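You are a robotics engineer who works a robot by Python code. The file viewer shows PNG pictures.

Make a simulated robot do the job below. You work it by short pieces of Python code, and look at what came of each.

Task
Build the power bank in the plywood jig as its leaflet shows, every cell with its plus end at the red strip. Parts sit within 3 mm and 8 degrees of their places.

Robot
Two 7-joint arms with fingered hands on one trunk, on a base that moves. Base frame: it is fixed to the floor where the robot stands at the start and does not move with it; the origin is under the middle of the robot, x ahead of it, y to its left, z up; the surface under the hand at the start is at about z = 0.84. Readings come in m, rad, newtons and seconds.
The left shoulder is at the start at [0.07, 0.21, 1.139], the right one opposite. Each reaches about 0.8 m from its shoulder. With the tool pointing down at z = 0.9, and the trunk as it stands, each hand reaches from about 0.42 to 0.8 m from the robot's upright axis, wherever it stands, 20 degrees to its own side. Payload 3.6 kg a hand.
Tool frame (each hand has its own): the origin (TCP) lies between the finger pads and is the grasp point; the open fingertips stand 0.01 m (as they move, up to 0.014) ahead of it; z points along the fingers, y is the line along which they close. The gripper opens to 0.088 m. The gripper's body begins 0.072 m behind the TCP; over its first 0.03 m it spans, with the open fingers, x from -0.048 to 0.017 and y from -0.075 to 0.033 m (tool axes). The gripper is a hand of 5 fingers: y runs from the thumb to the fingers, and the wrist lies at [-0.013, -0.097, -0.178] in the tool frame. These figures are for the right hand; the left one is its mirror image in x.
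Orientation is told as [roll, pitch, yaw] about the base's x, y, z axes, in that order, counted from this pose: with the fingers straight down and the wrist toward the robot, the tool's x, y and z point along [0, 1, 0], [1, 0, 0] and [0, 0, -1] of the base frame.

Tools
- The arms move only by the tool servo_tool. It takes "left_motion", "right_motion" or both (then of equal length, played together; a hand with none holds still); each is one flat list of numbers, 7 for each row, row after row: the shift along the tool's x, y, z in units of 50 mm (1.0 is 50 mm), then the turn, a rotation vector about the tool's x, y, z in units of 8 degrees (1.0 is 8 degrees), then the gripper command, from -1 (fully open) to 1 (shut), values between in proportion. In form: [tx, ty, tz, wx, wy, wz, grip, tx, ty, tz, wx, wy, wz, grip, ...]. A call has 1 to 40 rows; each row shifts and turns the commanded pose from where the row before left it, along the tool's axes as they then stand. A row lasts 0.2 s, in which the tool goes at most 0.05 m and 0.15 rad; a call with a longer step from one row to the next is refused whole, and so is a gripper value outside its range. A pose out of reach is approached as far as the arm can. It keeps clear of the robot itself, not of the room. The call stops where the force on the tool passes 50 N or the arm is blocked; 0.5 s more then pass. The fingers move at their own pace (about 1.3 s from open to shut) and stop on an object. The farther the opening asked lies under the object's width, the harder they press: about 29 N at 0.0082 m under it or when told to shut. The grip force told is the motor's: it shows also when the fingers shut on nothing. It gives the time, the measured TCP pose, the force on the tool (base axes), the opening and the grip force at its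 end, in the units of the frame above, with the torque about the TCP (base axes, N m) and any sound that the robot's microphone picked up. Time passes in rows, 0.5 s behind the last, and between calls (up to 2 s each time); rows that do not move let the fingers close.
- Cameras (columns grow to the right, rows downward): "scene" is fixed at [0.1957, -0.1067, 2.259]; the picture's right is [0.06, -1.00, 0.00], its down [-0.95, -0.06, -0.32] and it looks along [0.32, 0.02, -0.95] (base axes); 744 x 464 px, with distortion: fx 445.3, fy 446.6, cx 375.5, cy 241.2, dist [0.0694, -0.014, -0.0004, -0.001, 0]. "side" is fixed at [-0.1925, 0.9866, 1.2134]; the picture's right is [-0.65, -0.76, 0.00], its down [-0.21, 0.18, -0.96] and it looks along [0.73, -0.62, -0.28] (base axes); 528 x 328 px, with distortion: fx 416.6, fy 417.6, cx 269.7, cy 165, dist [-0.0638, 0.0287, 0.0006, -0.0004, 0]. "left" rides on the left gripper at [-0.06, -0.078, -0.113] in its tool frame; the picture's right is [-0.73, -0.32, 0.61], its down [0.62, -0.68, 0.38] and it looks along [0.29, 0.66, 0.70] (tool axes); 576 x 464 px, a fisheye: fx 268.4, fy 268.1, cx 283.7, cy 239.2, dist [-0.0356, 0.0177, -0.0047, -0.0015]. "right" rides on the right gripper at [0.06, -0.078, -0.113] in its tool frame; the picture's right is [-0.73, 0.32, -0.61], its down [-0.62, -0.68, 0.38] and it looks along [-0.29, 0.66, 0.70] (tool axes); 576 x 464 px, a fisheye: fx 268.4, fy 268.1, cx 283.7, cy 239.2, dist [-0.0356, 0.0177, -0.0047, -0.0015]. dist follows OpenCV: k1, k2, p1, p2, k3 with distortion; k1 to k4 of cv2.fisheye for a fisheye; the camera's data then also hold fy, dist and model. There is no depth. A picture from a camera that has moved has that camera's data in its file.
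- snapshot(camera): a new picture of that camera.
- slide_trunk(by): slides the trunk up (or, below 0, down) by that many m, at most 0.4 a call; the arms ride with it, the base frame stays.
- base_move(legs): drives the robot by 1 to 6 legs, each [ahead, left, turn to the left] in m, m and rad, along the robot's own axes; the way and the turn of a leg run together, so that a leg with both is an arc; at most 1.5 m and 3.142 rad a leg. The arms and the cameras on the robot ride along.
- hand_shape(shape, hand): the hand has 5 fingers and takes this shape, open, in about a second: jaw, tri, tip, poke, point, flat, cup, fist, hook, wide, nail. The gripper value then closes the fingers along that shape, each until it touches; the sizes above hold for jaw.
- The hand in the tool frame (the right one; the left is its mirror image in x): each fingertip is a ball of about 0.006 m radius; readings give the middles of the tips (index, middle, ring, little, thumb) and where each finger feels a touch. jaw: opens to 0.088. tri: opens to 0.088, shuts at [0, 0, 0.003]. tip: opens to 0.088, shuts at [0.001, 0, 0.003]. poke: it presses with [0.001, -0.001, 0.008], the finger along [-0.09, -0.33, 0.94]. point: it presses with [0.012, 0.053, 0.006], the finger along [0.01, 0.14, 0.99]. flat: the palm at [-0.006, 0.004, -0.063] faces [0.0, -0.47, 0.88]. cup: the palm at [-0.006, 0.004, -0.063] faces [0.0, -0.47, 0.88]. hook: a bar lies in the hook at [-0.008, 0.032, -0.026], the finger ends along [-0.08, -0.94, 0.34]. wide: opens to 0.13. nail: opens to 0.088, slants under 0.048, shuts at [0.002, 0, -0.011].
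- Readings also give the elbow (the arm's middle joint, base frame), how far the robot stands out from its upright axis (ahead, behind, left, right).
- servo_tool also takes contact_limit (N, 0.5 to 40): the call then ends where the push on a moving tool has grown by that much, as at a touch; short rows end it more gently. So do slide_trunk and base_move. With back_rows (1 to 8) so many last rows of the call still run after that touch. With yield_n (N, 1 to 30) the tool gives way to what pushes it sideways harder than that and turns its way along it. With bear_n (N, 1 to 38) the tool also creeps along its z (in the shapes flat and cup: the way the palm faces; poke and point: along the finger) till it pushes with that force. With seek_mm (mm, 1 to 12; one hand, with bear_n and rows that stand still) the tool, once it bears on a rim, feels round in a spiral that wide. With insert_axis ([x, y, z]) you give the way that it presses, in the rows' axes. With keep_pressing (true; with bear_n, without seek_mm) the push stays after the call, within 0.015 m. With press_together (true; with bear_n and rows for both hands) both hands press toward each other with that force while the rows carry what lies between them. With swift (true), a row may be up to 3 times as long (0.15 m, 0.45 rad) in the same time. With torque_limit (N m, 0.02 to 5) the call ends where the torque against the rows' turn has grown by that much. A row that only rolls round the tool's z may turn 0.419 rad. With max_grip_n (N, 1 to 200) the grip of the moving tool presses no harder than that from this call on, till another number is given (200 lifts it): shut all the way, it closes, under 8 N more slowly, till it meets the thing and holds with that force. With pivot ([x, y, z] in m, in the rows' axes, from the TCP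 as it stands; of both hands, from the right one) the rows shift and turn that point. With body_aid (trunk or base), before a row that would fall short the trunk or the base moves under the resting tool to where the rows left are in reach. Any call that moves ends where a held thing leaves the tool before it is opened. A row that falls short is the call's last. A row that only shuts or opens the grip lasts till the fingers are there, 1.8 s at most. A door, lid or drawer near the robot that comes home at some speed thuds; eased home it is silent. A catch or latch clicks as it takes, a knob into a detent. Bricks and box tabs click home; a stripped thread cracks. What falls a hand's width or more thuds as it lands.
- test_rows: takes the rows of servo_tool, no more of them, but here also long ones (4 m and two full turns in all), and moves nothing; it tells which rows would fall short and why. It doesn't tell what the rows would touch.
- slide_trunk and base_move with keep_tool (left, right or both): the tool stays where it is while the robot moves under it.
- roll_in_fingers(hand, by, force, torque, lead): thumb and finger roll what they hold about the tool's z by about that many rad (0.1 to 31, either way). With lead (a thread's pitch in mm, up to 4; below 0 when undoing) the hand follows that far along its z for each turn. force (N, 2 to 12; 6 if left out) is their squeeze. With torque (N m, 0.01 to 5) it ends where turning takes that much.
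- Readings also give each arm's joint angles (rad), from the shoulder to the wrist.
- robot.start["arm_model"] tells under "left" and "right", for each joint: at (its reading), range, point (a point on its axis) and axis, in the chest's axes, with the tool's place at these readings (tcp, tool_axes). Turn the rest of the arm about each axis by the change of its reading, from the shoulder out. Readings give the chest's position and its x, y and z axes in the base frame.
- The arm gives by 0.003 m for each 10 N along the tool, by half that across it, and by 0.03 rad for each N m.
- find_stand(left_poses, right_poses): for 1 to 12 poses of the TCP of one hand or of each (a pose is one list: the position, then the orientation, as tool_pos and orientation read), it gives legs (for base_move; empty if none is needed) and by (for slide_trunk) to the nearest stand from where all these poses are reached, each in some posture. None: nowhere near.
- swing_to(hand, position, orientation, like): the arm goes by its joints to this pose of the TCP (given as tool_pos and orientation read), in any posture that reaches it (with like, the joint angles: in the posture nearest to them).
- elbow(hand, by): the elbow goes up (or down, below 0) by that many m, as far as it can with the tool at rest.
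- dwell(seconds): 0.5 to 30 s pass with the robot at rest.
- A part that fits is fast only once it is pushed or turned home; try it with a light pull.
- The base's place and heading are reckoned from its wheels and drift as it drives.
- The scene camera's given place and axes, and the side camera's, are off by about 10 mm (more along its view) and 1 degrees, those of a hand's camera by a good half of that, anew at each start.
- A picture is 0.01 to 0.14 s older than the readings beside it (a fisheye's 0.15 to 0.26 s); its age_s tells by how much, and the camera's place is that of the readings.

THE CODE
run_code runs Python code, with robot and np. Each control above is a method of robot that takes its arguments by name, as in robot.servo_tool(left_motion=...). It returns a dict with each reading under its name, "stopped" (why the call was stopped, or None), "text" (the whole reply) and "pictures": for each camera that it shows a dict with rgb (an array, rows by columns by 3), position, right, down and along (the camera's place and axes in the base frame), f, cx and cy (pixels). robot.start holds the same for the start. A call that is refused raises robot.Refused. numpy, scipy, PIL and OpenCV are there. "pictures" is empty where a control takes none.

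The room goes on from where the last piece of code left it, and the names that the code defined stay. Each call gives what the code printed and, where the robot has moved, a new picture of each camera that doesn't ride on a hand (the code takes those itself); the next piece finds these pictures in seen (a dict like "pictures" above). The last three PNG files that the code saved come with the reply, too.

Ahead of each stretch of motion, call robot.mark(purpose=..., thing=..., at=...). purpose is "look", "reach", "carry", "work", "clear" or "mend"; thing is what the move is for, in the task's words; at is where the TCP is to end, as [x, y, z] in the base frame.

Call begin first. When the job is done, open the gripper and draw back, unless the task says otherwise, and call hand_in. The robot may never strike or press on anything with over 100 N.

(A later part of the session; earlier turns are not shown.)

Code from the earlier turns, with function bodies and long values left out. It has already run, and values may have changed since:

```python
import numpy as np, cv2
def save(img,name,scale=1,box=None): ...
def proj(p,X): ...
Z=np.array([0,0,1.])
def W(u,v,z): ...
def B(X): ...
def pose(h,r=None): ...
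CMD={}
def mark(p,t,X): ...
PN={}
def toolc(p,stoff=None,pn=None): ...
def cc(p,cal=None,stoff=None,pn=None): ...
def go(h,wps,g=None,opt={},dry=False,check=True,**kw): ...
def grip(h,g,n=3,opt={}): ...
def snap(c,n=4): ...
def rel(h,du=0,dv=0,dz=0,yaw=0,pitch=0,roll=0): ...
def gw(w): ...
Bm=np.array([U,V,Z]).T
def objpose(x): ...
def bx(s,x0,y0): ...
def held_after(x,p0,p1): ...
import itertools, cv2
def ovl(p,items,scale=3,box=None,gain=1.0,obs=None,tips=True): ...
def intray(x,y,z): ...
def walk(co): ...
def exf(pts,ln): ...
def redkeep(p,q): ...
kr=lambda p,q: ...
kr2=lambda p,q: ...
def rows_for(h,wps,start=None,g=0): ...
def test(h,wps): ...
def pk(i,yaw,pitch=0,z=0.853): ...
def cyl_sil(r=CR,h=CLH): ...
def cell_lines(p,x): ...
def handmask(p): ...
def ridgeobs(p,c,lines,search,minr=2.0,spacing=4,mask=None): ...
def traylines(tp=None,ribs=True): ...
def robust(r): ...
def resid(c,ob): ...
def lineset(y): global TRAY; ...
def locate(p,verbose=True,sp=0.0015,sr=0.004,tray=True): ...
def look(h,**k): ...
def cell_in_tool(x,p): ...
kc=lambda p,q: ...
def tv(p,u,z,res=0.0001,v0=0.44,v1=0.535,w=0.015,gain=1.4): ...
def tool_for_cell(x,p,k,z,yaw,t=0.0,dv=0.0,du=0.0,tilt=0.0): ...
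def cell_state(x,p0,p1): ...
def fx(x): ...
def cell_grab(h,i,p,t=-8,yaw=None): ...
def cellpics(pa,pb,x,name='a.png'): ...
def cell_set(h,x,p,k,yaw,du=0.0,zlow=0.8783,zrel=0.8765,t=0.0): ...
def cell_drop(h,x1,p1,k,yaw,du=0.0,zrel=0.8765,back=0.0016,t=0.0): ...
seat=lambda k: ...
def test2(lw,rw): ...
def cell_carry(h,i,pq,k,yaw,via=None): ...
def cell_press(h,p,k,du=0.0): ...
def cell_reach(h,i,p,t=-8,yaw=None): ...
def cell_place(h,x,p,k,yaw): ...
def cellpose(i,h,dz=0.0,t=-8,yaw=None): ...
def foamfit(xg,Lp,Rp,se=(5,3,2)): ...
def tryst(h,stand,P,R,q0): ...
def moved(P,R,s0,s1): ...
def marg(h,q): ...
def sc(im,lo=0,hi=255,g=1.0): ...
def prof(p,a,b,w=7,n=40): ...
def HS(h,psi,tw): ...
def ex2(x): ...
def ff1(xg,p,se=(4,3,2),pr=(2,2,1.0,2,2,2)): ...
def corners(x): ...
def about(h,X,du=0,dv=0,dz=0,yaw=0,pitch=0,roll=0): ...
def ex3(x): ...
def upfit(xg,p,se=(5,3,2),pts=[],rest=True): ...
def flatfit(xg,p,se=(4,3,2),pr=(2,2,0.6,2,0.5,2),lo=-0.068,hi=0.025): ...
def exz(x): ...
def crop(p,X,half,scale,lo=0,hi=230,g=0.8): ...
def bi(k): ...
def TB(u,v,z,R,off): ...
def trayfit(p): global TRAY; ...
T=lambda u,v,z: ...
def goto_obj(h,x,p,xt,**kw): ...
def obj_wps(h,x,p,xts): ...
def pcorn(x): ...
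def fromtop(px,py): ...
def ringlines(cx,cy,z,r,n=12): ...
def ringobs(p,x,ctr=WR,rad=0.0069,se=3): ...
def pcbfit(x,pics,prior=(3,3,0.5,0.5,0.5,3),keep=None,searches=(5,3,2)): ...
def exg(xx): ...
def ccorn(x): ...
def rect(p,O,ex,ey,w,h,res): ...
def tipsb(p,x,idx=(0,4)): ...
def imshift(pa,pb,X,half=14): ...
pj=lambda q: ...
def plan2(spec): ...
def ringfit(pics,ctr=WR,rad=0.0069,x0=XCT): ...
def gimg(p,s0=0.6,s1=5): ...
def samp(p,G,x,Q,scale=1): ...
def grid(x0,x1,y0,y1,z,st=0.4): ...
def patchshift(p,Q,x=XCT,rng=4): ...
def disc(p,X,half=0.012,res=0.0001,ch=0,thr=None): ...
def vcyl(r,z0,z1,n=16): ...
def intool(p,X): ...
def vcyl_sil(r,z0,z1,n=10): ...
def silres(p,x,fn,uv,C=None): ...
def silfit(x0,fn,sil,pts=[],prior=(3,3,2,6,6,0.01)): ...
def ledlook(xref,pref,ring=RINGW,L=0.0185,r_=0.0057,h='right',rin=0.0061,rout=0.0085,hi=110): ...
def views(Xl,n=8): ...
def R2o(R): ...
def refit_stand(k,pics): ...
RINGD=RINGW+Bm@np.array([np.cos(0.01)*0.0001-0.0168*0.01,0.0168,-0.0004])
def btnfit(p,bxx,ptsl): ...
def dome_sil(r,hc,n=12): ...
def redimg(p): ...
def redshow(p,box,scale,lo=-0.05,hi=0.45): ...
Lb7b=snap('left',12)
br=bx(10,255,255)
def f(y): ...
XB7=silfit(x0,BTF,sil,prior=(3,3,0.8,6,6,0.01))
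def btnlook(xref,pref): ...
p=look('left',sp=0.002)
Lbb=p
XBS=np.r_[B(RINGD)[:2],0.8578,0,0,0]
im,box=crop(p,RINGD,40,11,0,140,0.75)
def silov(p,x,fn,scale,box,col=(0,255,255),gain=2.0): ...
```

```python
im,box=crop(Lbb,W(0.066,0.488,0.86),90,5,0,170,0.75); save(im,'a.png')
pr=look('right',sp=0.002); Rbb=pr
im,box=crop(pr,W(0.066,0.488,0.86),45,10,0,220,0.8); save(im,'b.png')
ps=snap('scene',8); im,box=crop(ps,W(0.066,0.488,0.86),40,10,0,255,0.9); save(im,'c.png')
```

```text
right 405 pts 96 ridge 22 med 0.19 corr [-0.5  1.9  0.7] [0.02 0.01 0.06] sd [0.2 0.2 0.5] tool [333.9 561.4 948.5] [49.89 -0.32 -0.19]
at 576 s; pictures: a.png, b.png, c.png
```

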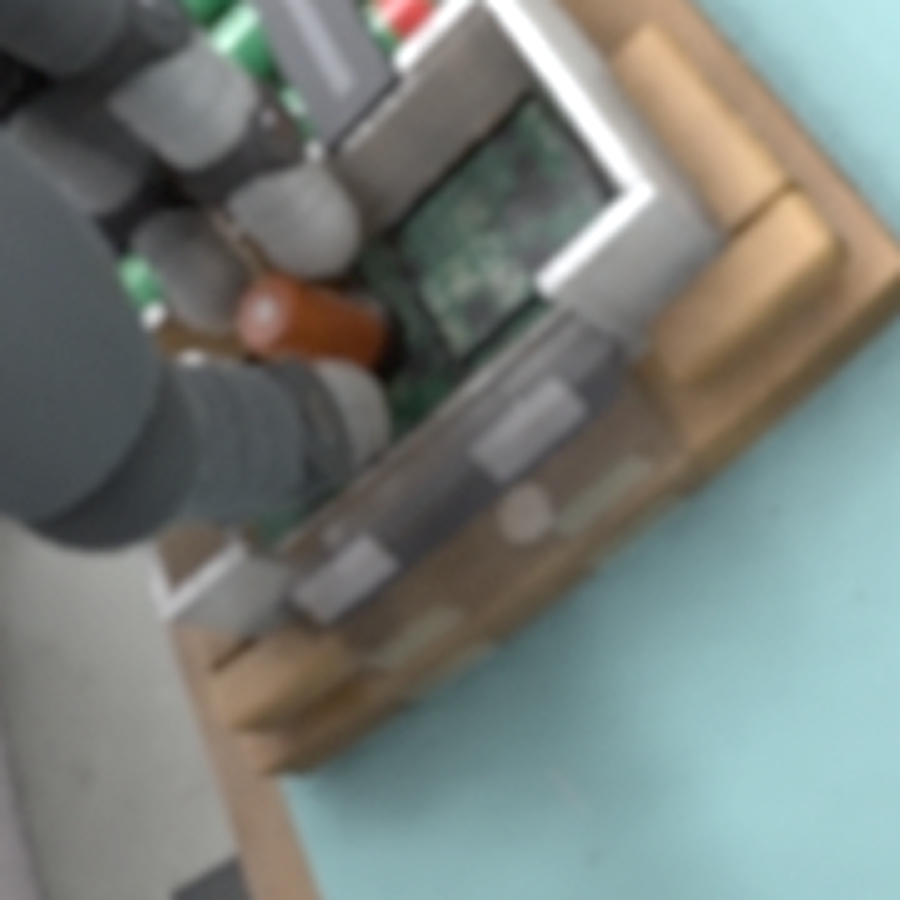

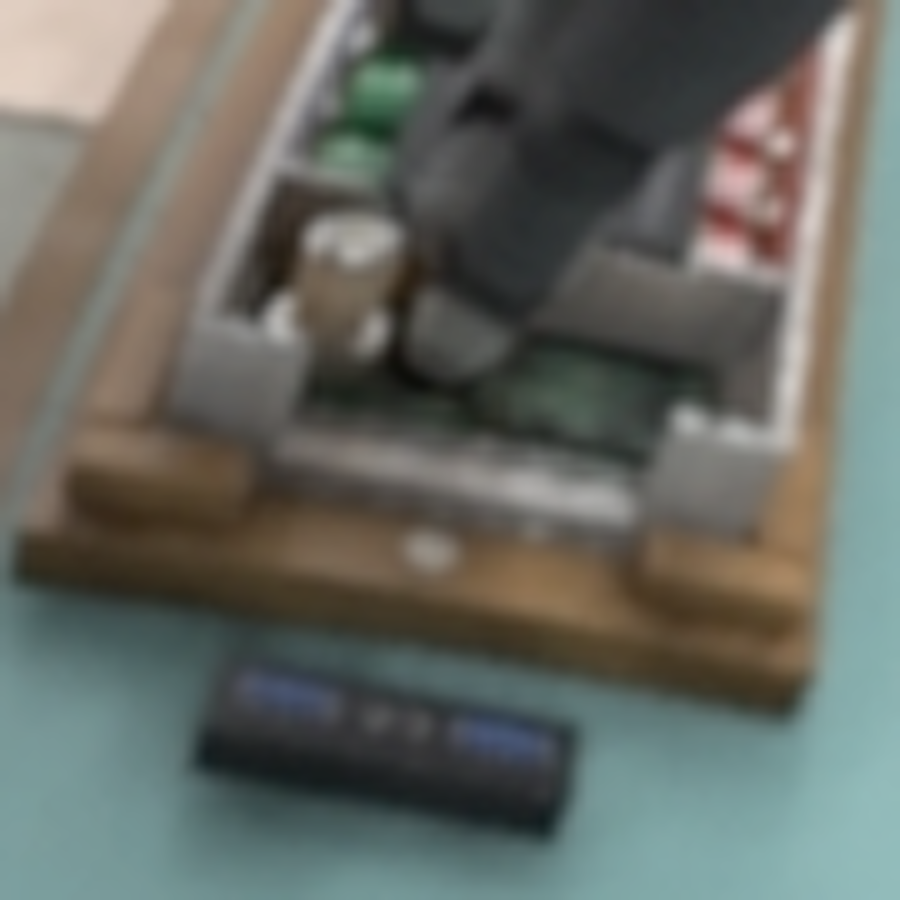

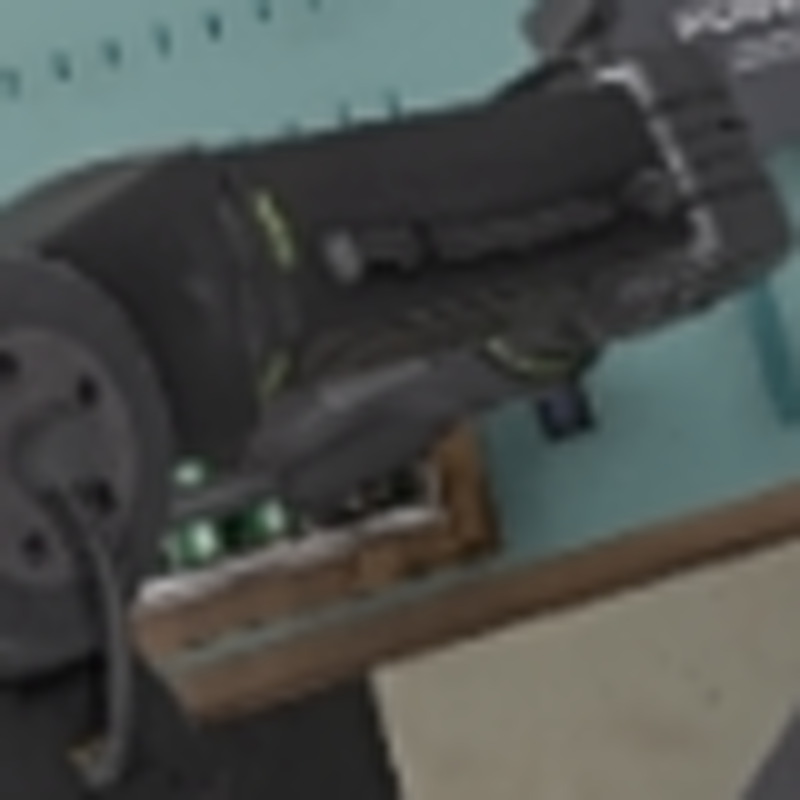

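```python
CMD['left']=pose('left')
r=go('left',[rel('left',0.0005,0,0.0145)],step=0.006)
mark('work','red button',rel('left',0,0,-0.006)[0])
r=grip('left',1,1)
p=look('left',sp=0.002); Lbc=p
im,box=crop(p,RINGD+0.008*Z,45,10,0,140,0.75); save(im,'a.png')
P,R_=toolc(p); print('meet',B(P+R_@np.array([0,0.001,0.008]))*1000)
```

```text
left uvz [ 47.5 484.  891.9] rpy [ 5.4 -5.4 87.3] F [-0.1  0.5 -0.9] w 0.0087 gf 0.8 q [2.121, -0.18, -2.323, 1.868, 1.897, -1.417, 2.85]
{'time_s': 577.6, "left joints allow a turn about the tool's z of": [2.094, -0.524], 'stops so far': '1, the hardest at 60 N'} {}
  err mm [ 0.9 -0.7 -0.6] deg [-0.11  0.12  0.01]
left uvz [ 47.5 484.2 891.9] rpy [ 5.4 -5.4 87.3] F [ 0.4 -1.  -1. ] w 0.0066 gf 2.3 q [2.121, -0.18, -2.323, 1.868, 1.897, -1.417, 2.85]
{'time_s': 578.4, "left joints allow a turn about the tool's z of": [2.094, -0.524], 'stops so far': '1, the hardest at 60 N'} {'left_mean force': [0.04, 0.07, 0.14], 'left_touch': [[-0.0024, 0.0029, 0.0031], [0.0045, 0.0048, 0.0016], None, None, [-0.0004, -0.0039, 0.0018]], 'right_mean force': [-0.21, -0.15, 0.17]}
  tips [[-0.0071, 0.006, 0.0031], [0.0078, 0.0083, 0.0027], [0.0211, -0.0047, -0.0499], [0.0307, -0.0067, -0.0553], [0.0002, -0.0097, 0.0027]]
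left 407 pts 2 ridge 64 med 0.06 corr [-0.7  0.8 -0.1] [-0.18 -0.02 -0.05] sd [0.3 0.4 0.7] tool [ 46.8 482.6 892.2] [87.39 -5.08  5.24]
meet [ 45.07227209 481.94092011 884.34836696]
at 578 s; pictures: scene, side, a.png
```

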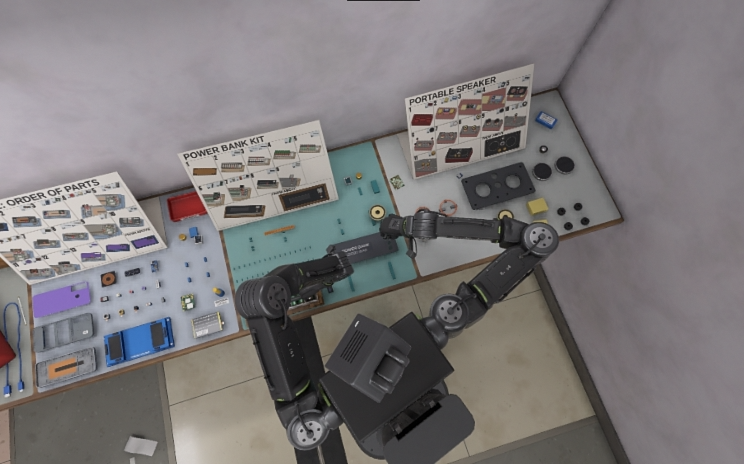

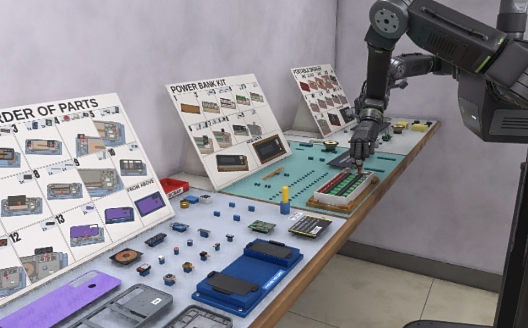

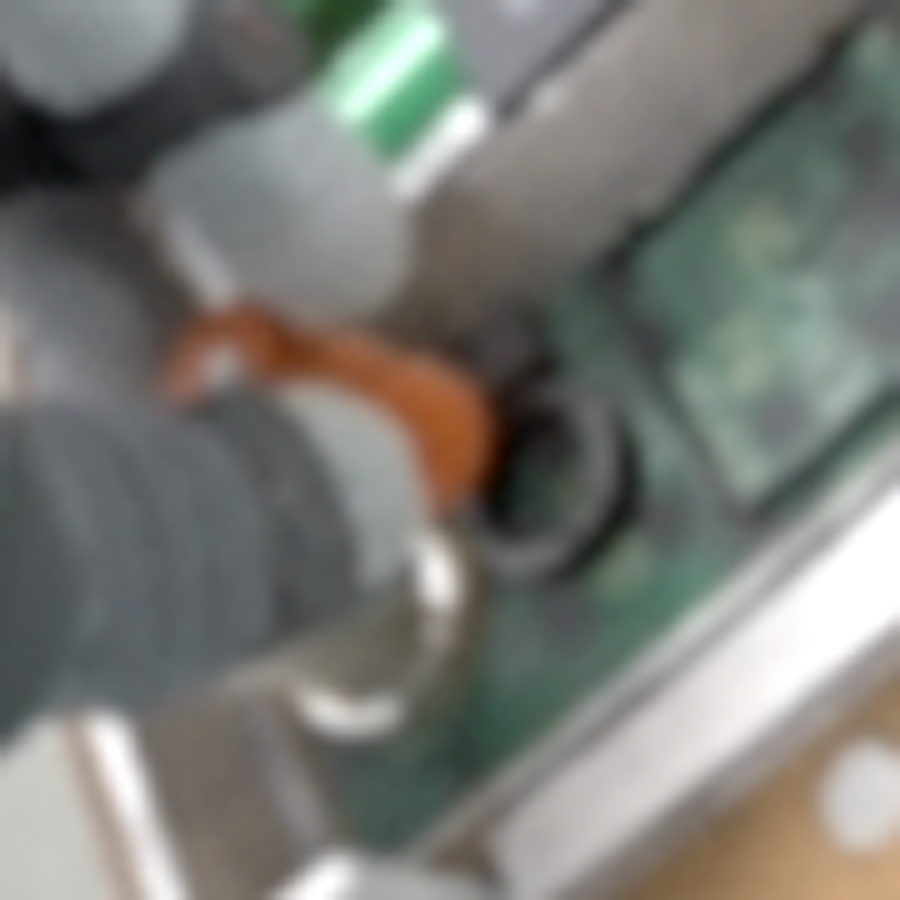

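```python
Rbc=look('right',sp=0.002); q=snap('right',16); PN[q['id']]=PN[Rbc['id']].copy(); Rbc=q
P,R_=toolc(Lbc); Xax=P+R_@np.array([0.0005,0.002,0.0185]); print(B(Xax)*1000)
im,box=crop(Rbc,Xax+0.004*Z,25,16,10,150,0.8); print(box)
save(np.hstack([im,redshow(Rbc,box,16,-0.02,0.35)]),'b.png')
bxs=(255,255,335,310)
im=cv2.resize(sc(Lbc['rgb'],0,140,0.75)[255:310,255:335],None,fx=10,fy=10,interpolation=cv2.INTER_CUBIC)
save(np.hstack([im,redshow(Lbc,bxs,10)]),'a.png')
```

```text
right 408 pts 97 ridge 29 med 0.15 corr [-0.6  1.9  0.9] [0.03 0.01 0.08] sd [0.2 0.2 0.4] tool [333.9 561.3 948.5] [49.91 -0.32 -0.19]
[ 43.08966165 480.57279764 874.06743818]
(np.int64(114), np.int64(35), np.int64(164), np.int64(85))
at 578 s; pictures: b.png, a.png
```

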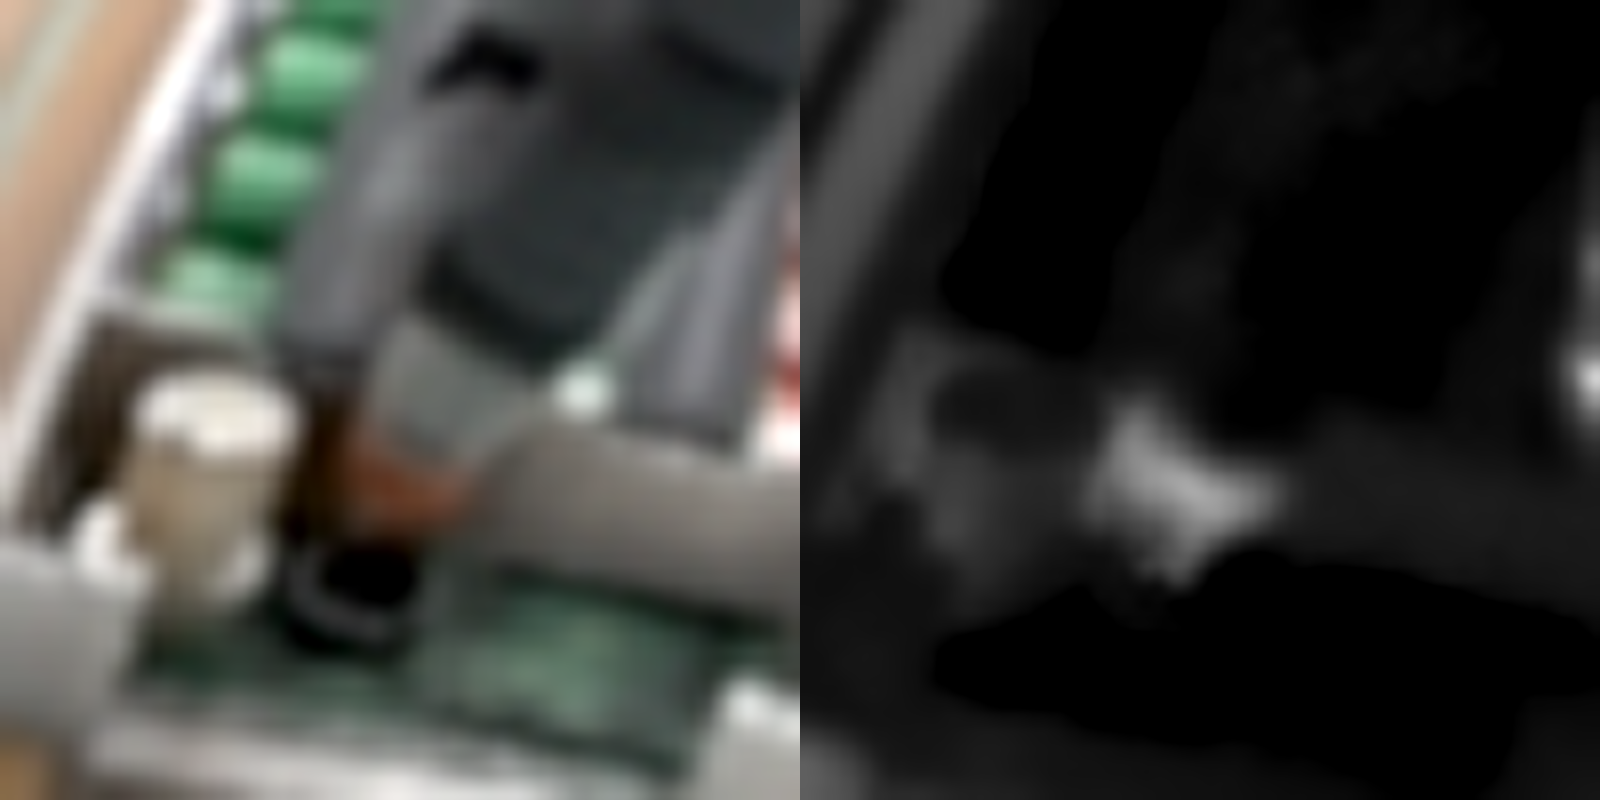

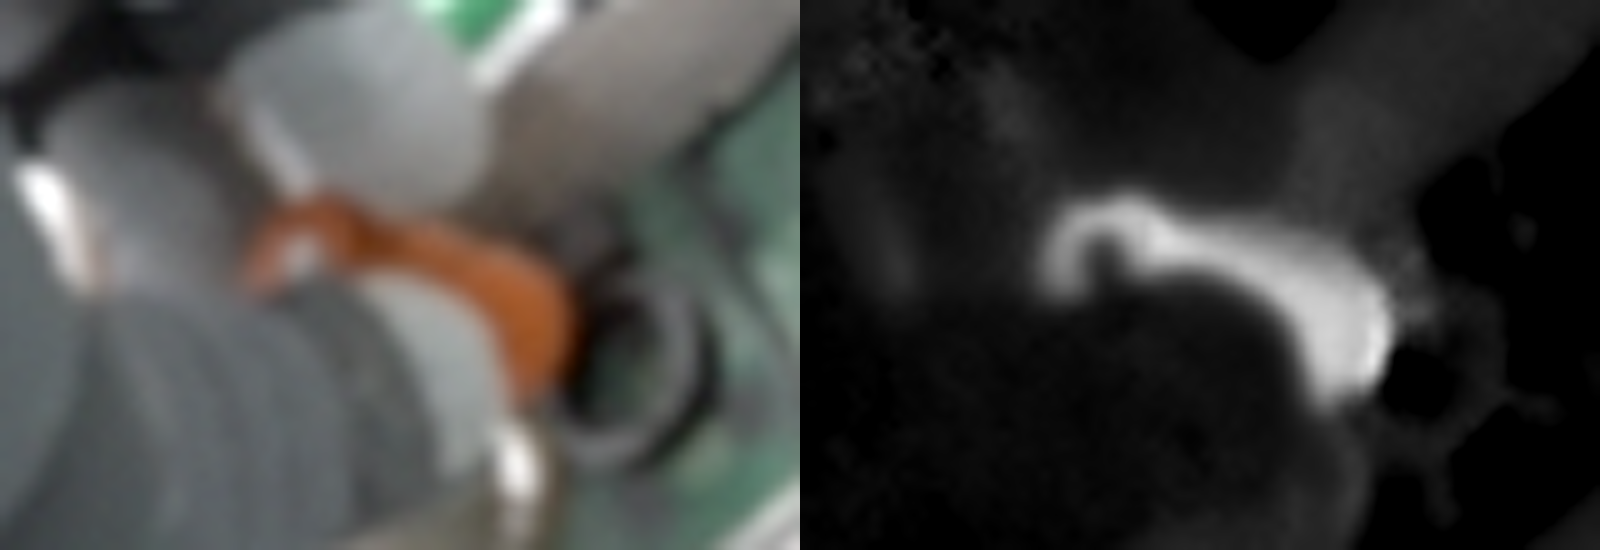

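```python
bq=bx(16,114,35)
uvL=np.ravel(proj(cc(Rbc),W(0.0446,0.46535,0.8758))); dR7=bq(214,414)-uvL; print('LED check px',dR7)
F2=dome_sil(0.0048,0.0168)
sil=[(Lbc,br(*q)) for q in [(243,265),(255,228),(290,202),(325,194),(440,220),(510,243),(560,282),(580,325),(573,365),(545,397)]]+[(Rbc,bq(*q)-dR7) for q in [(340,440),(338,490),(365,528),(410,540),(455,520),(472,485)]]
x0=np.r_[B(Xax)+[0,0,-0.003],0,0,0]
XBc=silfit(x0,F2,sil,prior=(3,3,3,6,6,0.01))
O,Ro=objpose(XBc); print('rel',B(O-RINGD)*1000)
```

```text
LED check px [-0.28808211  0.24837253]
fit [ 44.7 482.9 870.7   9.8  -7.4  -0. ] sd [0.63 0.35 0.72 2.6  2.4  0.01] res [ 0.8  0.7 -0.3 -0.3  1.6  1.5 -3.2  0.   1.2  0.5  1.9  0.7 -0.1  1.2  0.6  1.7]
rel [0.16237291 0.78372158 9.26796538]
at 578 s; pictures: none, as the robot has not moved
```

```python
XBc[3:]=[3,-3,0]
CMD['left']=pose('left')
mark('mend','red button',rel('left',0,0,-0.013)[0])
r=go('left',[rel('left',-0.0002,-0.0007,-0.0072)],step=0.003,hold=1)
Lbd,d=btnlook(XBc,Lbc)
q=snap('right',12); PN[q['id']]=PN[Rbc['id']].copy(); Rbd=q
im,box=crop(q,RINGD+0.006*Z,25,16,10,150,0.8)
xg=held_after(XBc,Lbc,Lbd)
save(np.hstack([im,ovl(q,[(objpose(xg),vcyl(0.0045,0,0.017),(0,255,255)),((RINGD,Bm),ringlines(0,0,0,0.005,24),(0,255,0))],16,box,gain=1.8,tips=False)]),'c.png')
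```

```text
left uvz [ 46.9 482.7 885.1] rpy [ 5.4 -5.4 87.3] F [-0.2 -0.6 -1.1] w 0.0066 gf 2.2 q [2.105, -0.187, -2.332, 1.866, 1.887, -1.41, 2.864]
{'time_s': 579.4, "left joints allow a turn about the tool's z of": [2.269, -0.524], 'stops so far': '1, the hardest at 60 N'} {'left_touch': [[-0.0033, 0.0034, 0.0035], [0.0049, 0.0047, 0.0018], None, None, [0.0, -0.0038, 0.0023]]}
  err mm [-0.3 -0.8  0.4] deg [0. 0. 0.]
left 410 pts 1 ridge 64 med 0.08 corr [-0.4  0.7 -0.2] [-0.21 -0.17  0.01] sd [0.4 0.5 0.7] tool [ 46.7 482.  885.9] [87.33 -5.18  5.19]
slip [-0.08 -0.    0.96] foot [ 44.6 482.4 864.4   3.1  -2.9  -0.1] rel [0.1 0.2 3. ]
(np.int64(268), np.int64(248), np.int64(348), np.int64(328))
at 579 s; pictures: scene, side, a.png, b.png, c.png
```

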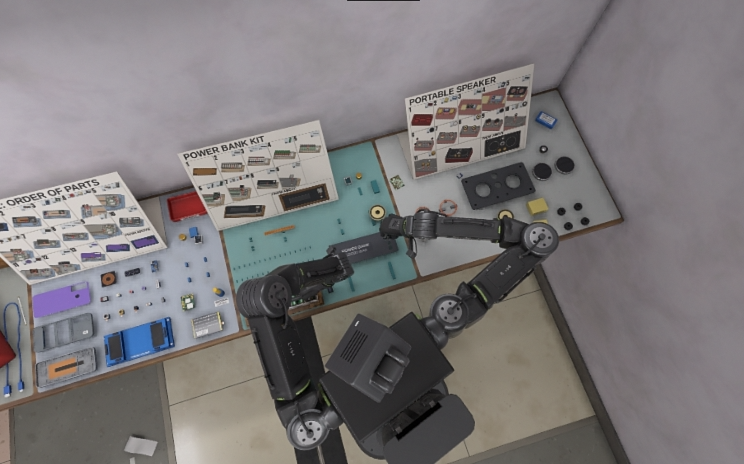

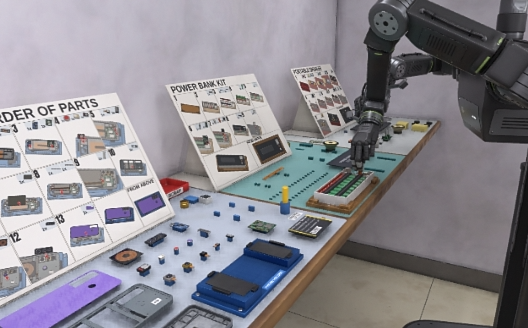

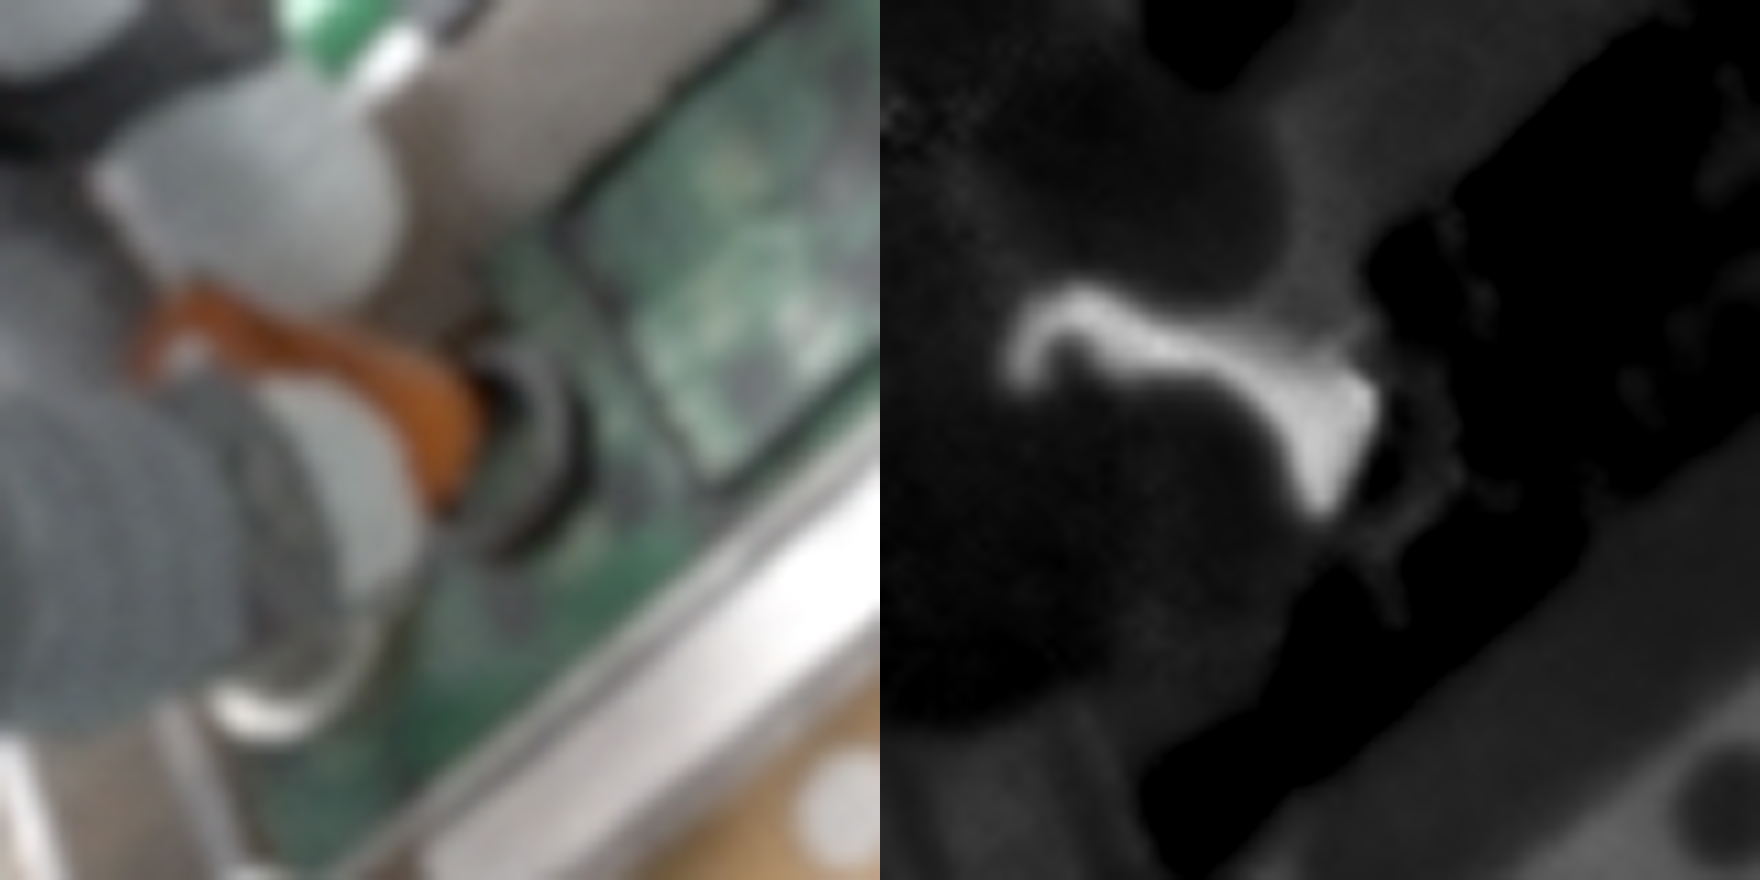

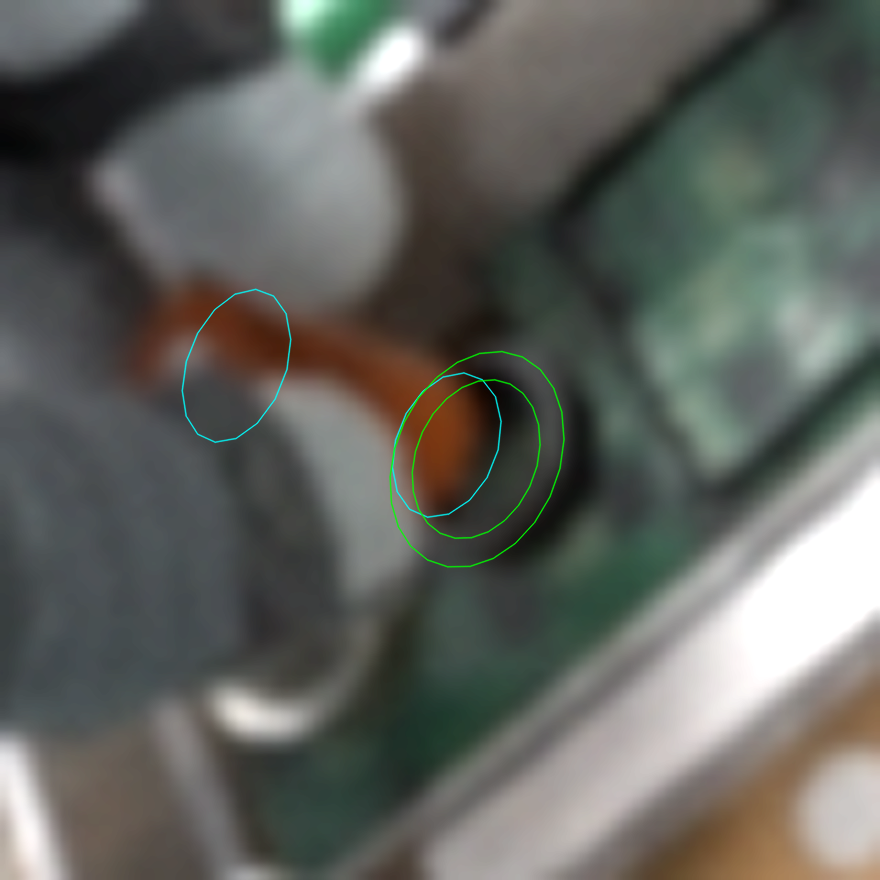

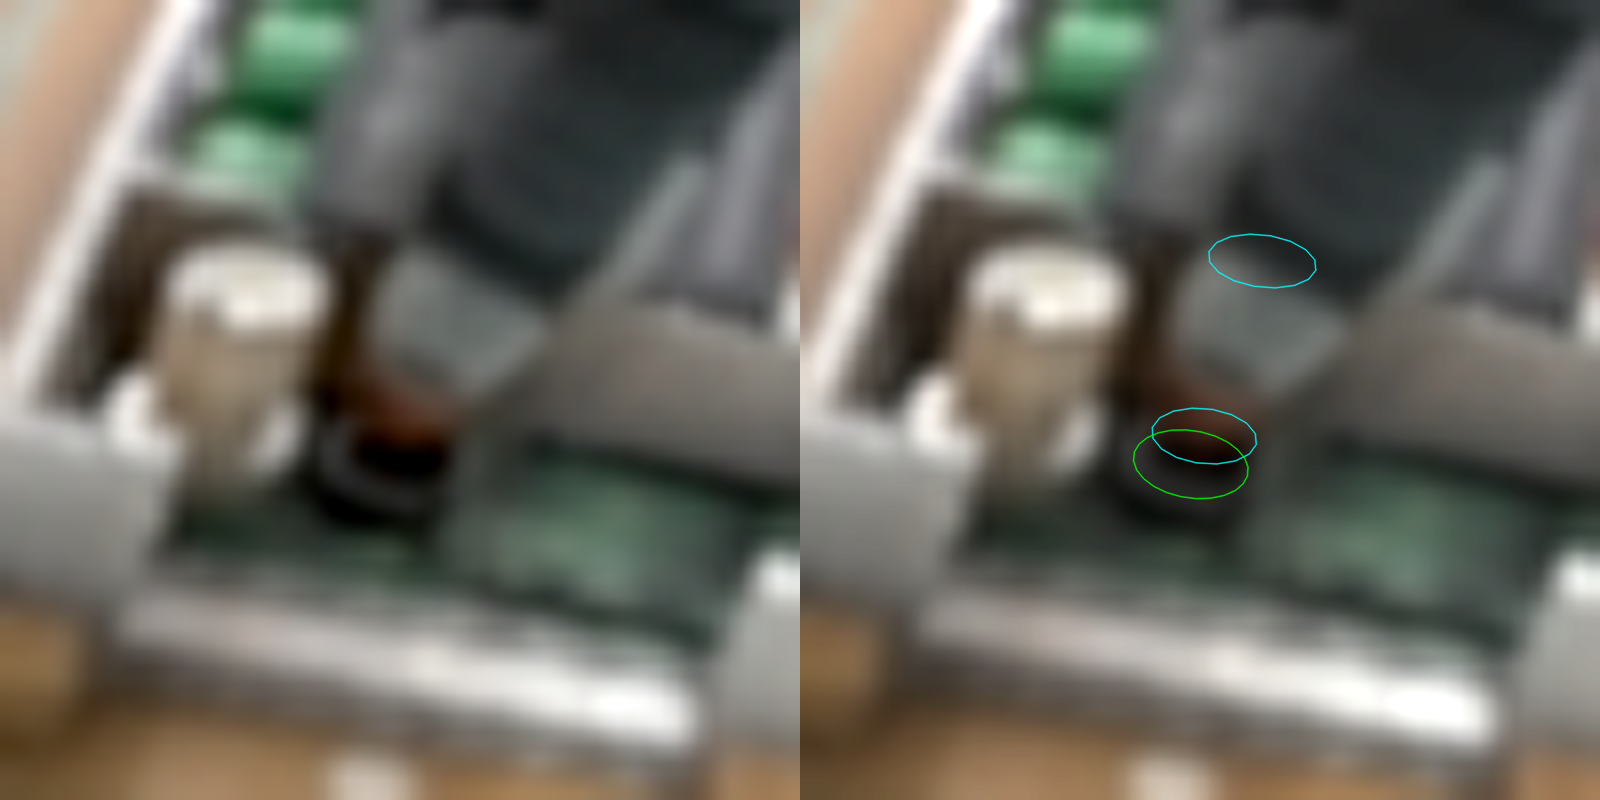

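```python
r=go('left',[rel('left',0,0,-0.0105)],step=0.002,opt=dict(contact_limit=5,max_grip_n=4))
Lbe,d=btnlook(XBc,Lbc)
q=snap('right',12); PN[q['id']]=PN[Rbc['id']].copy(); Rbe=q
im,box=crop(q,RINGD+0.006*Z,25,16,10,150,0.8)
save(im,'c.png')
```

```text
STOPPED stopped in row 6 (left hand): the force on the tool changed by as much as was asked; the commanded pose now lies on the row's line, as far along as the tool got
left uvz [ 47.4 484.3 880.5] rpy [ 5.4 -5.4 87.3] F [0.1 0.2 0.9] w 0.002 gf 4.5 q [2.091, -0.192, -2.339, 1.857, 1.88, -1.407, 2.866]
{'time_s': 581.2, "left joints allow a turn about the tool's z of": [2.269, -0.524], 'stops so far': '1, the hardest at 60 N', 'stopped in row 6 (left hand)': "the force on the tool changed by as much as was asked; the commanded pose now lies on the row's line, as far along as the tool got"} {'left_touch': [[-0.0029, 0.0042, 0.0027], [0.0049, 0.0039, 0.0024], None, None, [-0.0004, -0.0044, 0.0031]]}
  err mm [0.1 0.8 6.3] deg [0. 0. 0.]
left 412 pts 1 ridge 64 med 0.09 corr [-1.3  1.2 -1.1] [-0.27 -0.07  0.03] sd [0.4 0.5 0.7] tool [ 46.8 482.6 880.4] [87.35 -5.1   5.22]
slip [ 1.79 -0.    0.71] foot [ 44.6 482.9 858.9   3.   -3.   -0. ] rel [ 0.1  0.8 -2.5]
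(np.int64(268), np.int64(248), np.int64(348), np.int64(328))
at 581 s; pictures: scene, side, a.png, b.png, c.png
```

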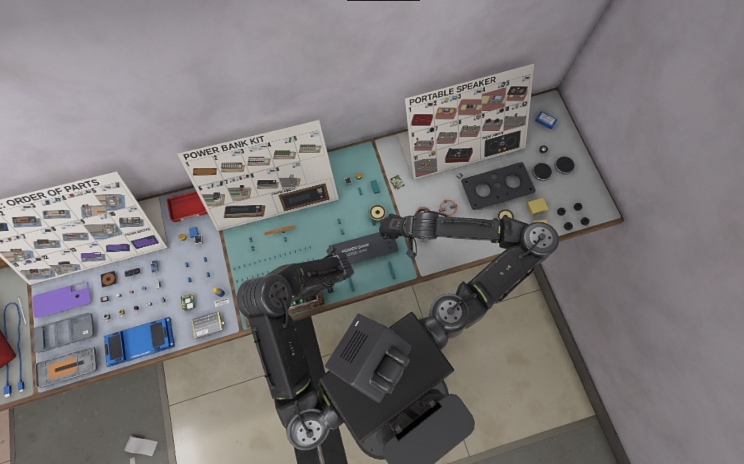

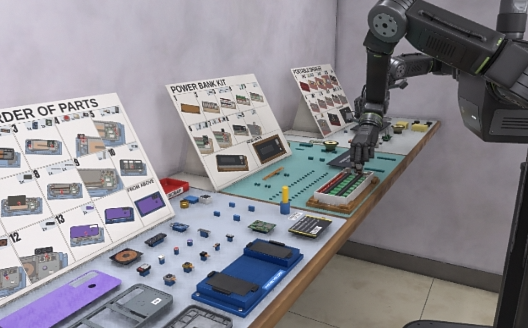

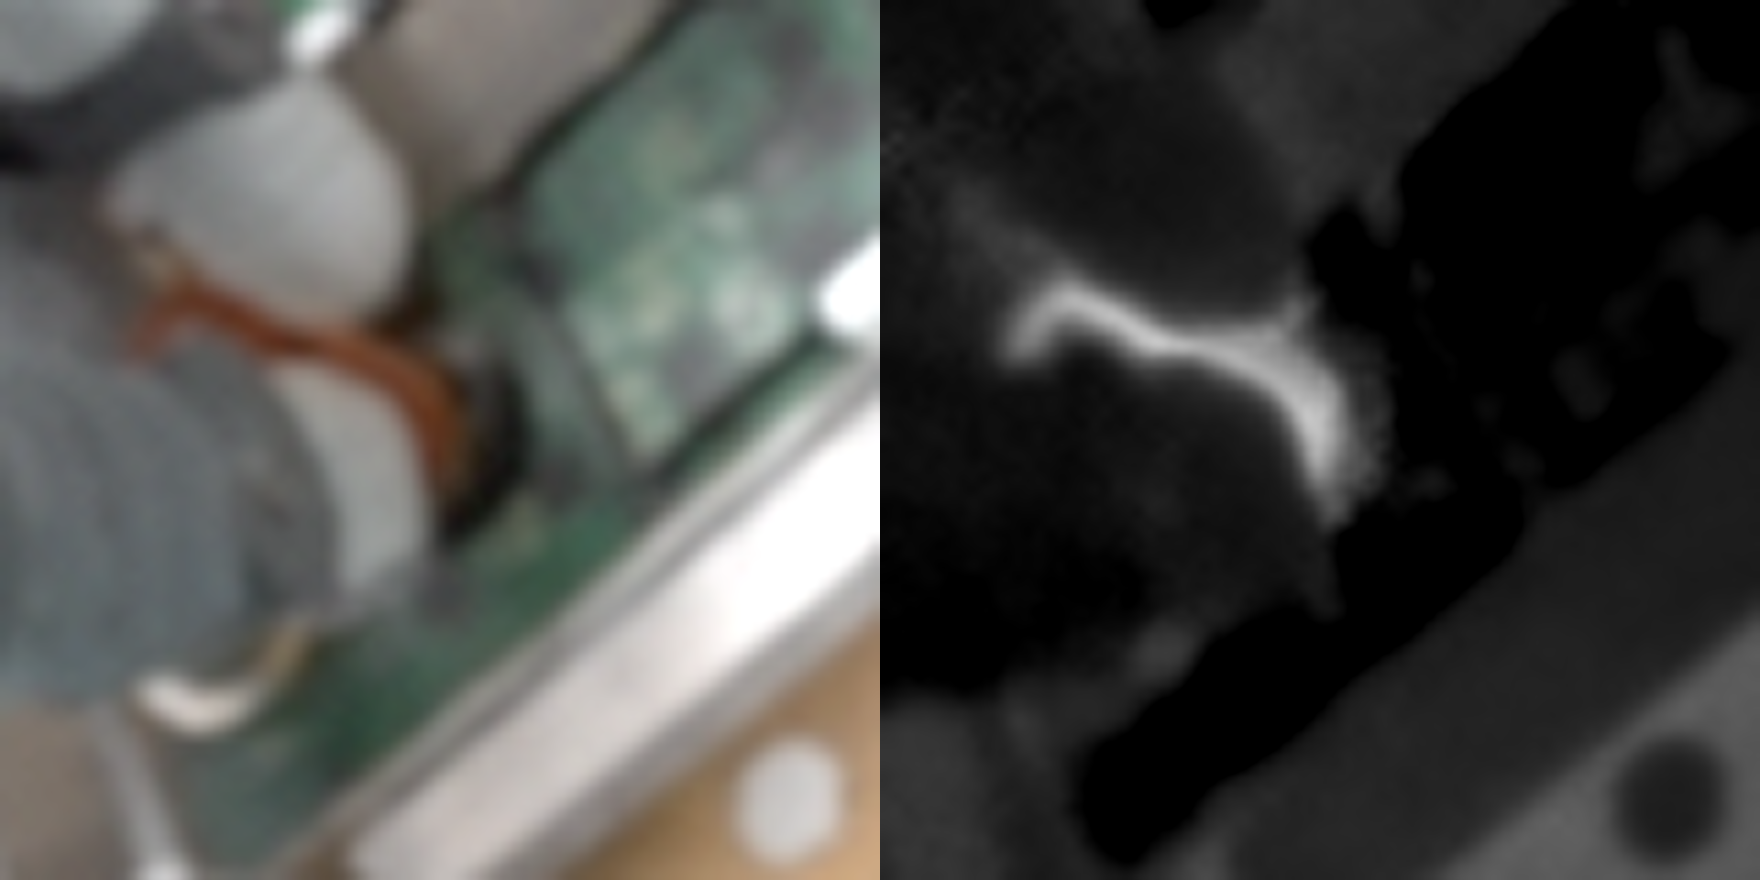

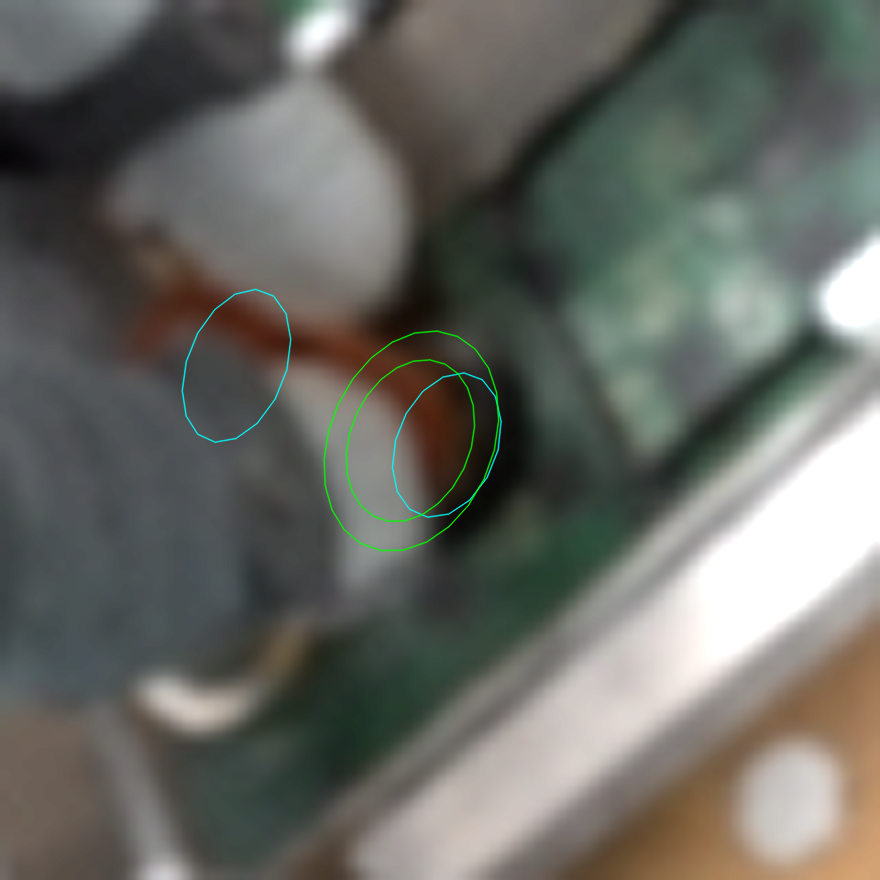

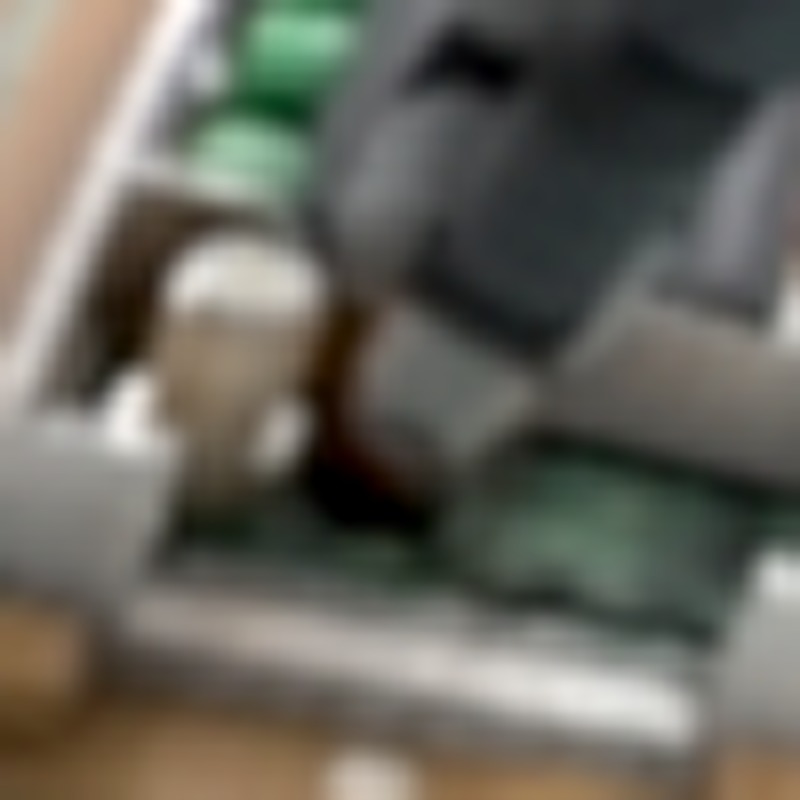

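```python
CMD['left']=pose('left')
r=go('left',[rel('left',0.0011,0.0006,0.0003),rel('left',0.0011,0.0006,-0.005)],step=0.0012,blend=0.0003,opt=dict(contact_limit=5))
Lbf,d=btnlook(XBc,Lbc)
q=snap('right',12); PN[q['id']]=PN[Rbc['id']].copy(); Rbf=q
im,box=crop(q,RINGD+0.006*Z,25,16,10,150,0.8)
save(im,'c.png')
```

```text
left uvz [ 47.2 484.6 877.2] rpy [ 5.4 -5.4 87.3] F [-0.4  0.5  3.8] w 0.002 gf 3.6 q [2.079, -0.199, -2.346, 1.848, 1.874, -1.403, 2.871]
{'time_s': 582.8, "left joints allow a turn about the tool's z of": [2.269, -0.524], 'stops so far': '1, the hardest at 60 N'} {'left_touch': [[-0.0033, 0.0038, 0.0025], [0.0052, 0.0046, 0.003], None, None, [0.0008, -0.0037, 0.003]]}
  err mm [-1.3 -0.3  1.7] deg [0. 0. 0.]
left 414 pts 1 ridge 64 med 0.06 corr [ 0.1  1.5 -0.5] [-0.23 -0.12 -0.07] sd [0.4 0.5 0.7] tool [ 47.3 482.9 876.2] [87.36 -5.17  5.23]
slip [ 1.92 -0.08  0.74] foot [ 45.1 483.3 854.7   3.   -2.9  -0. ] rel [ 0.6  1.1 -6.7]
(np.int64(268), np.int64(248), np.int64(348), np.int64(328))
at 583 s; pictures: scene, side, a.png, b.png, c.png
```

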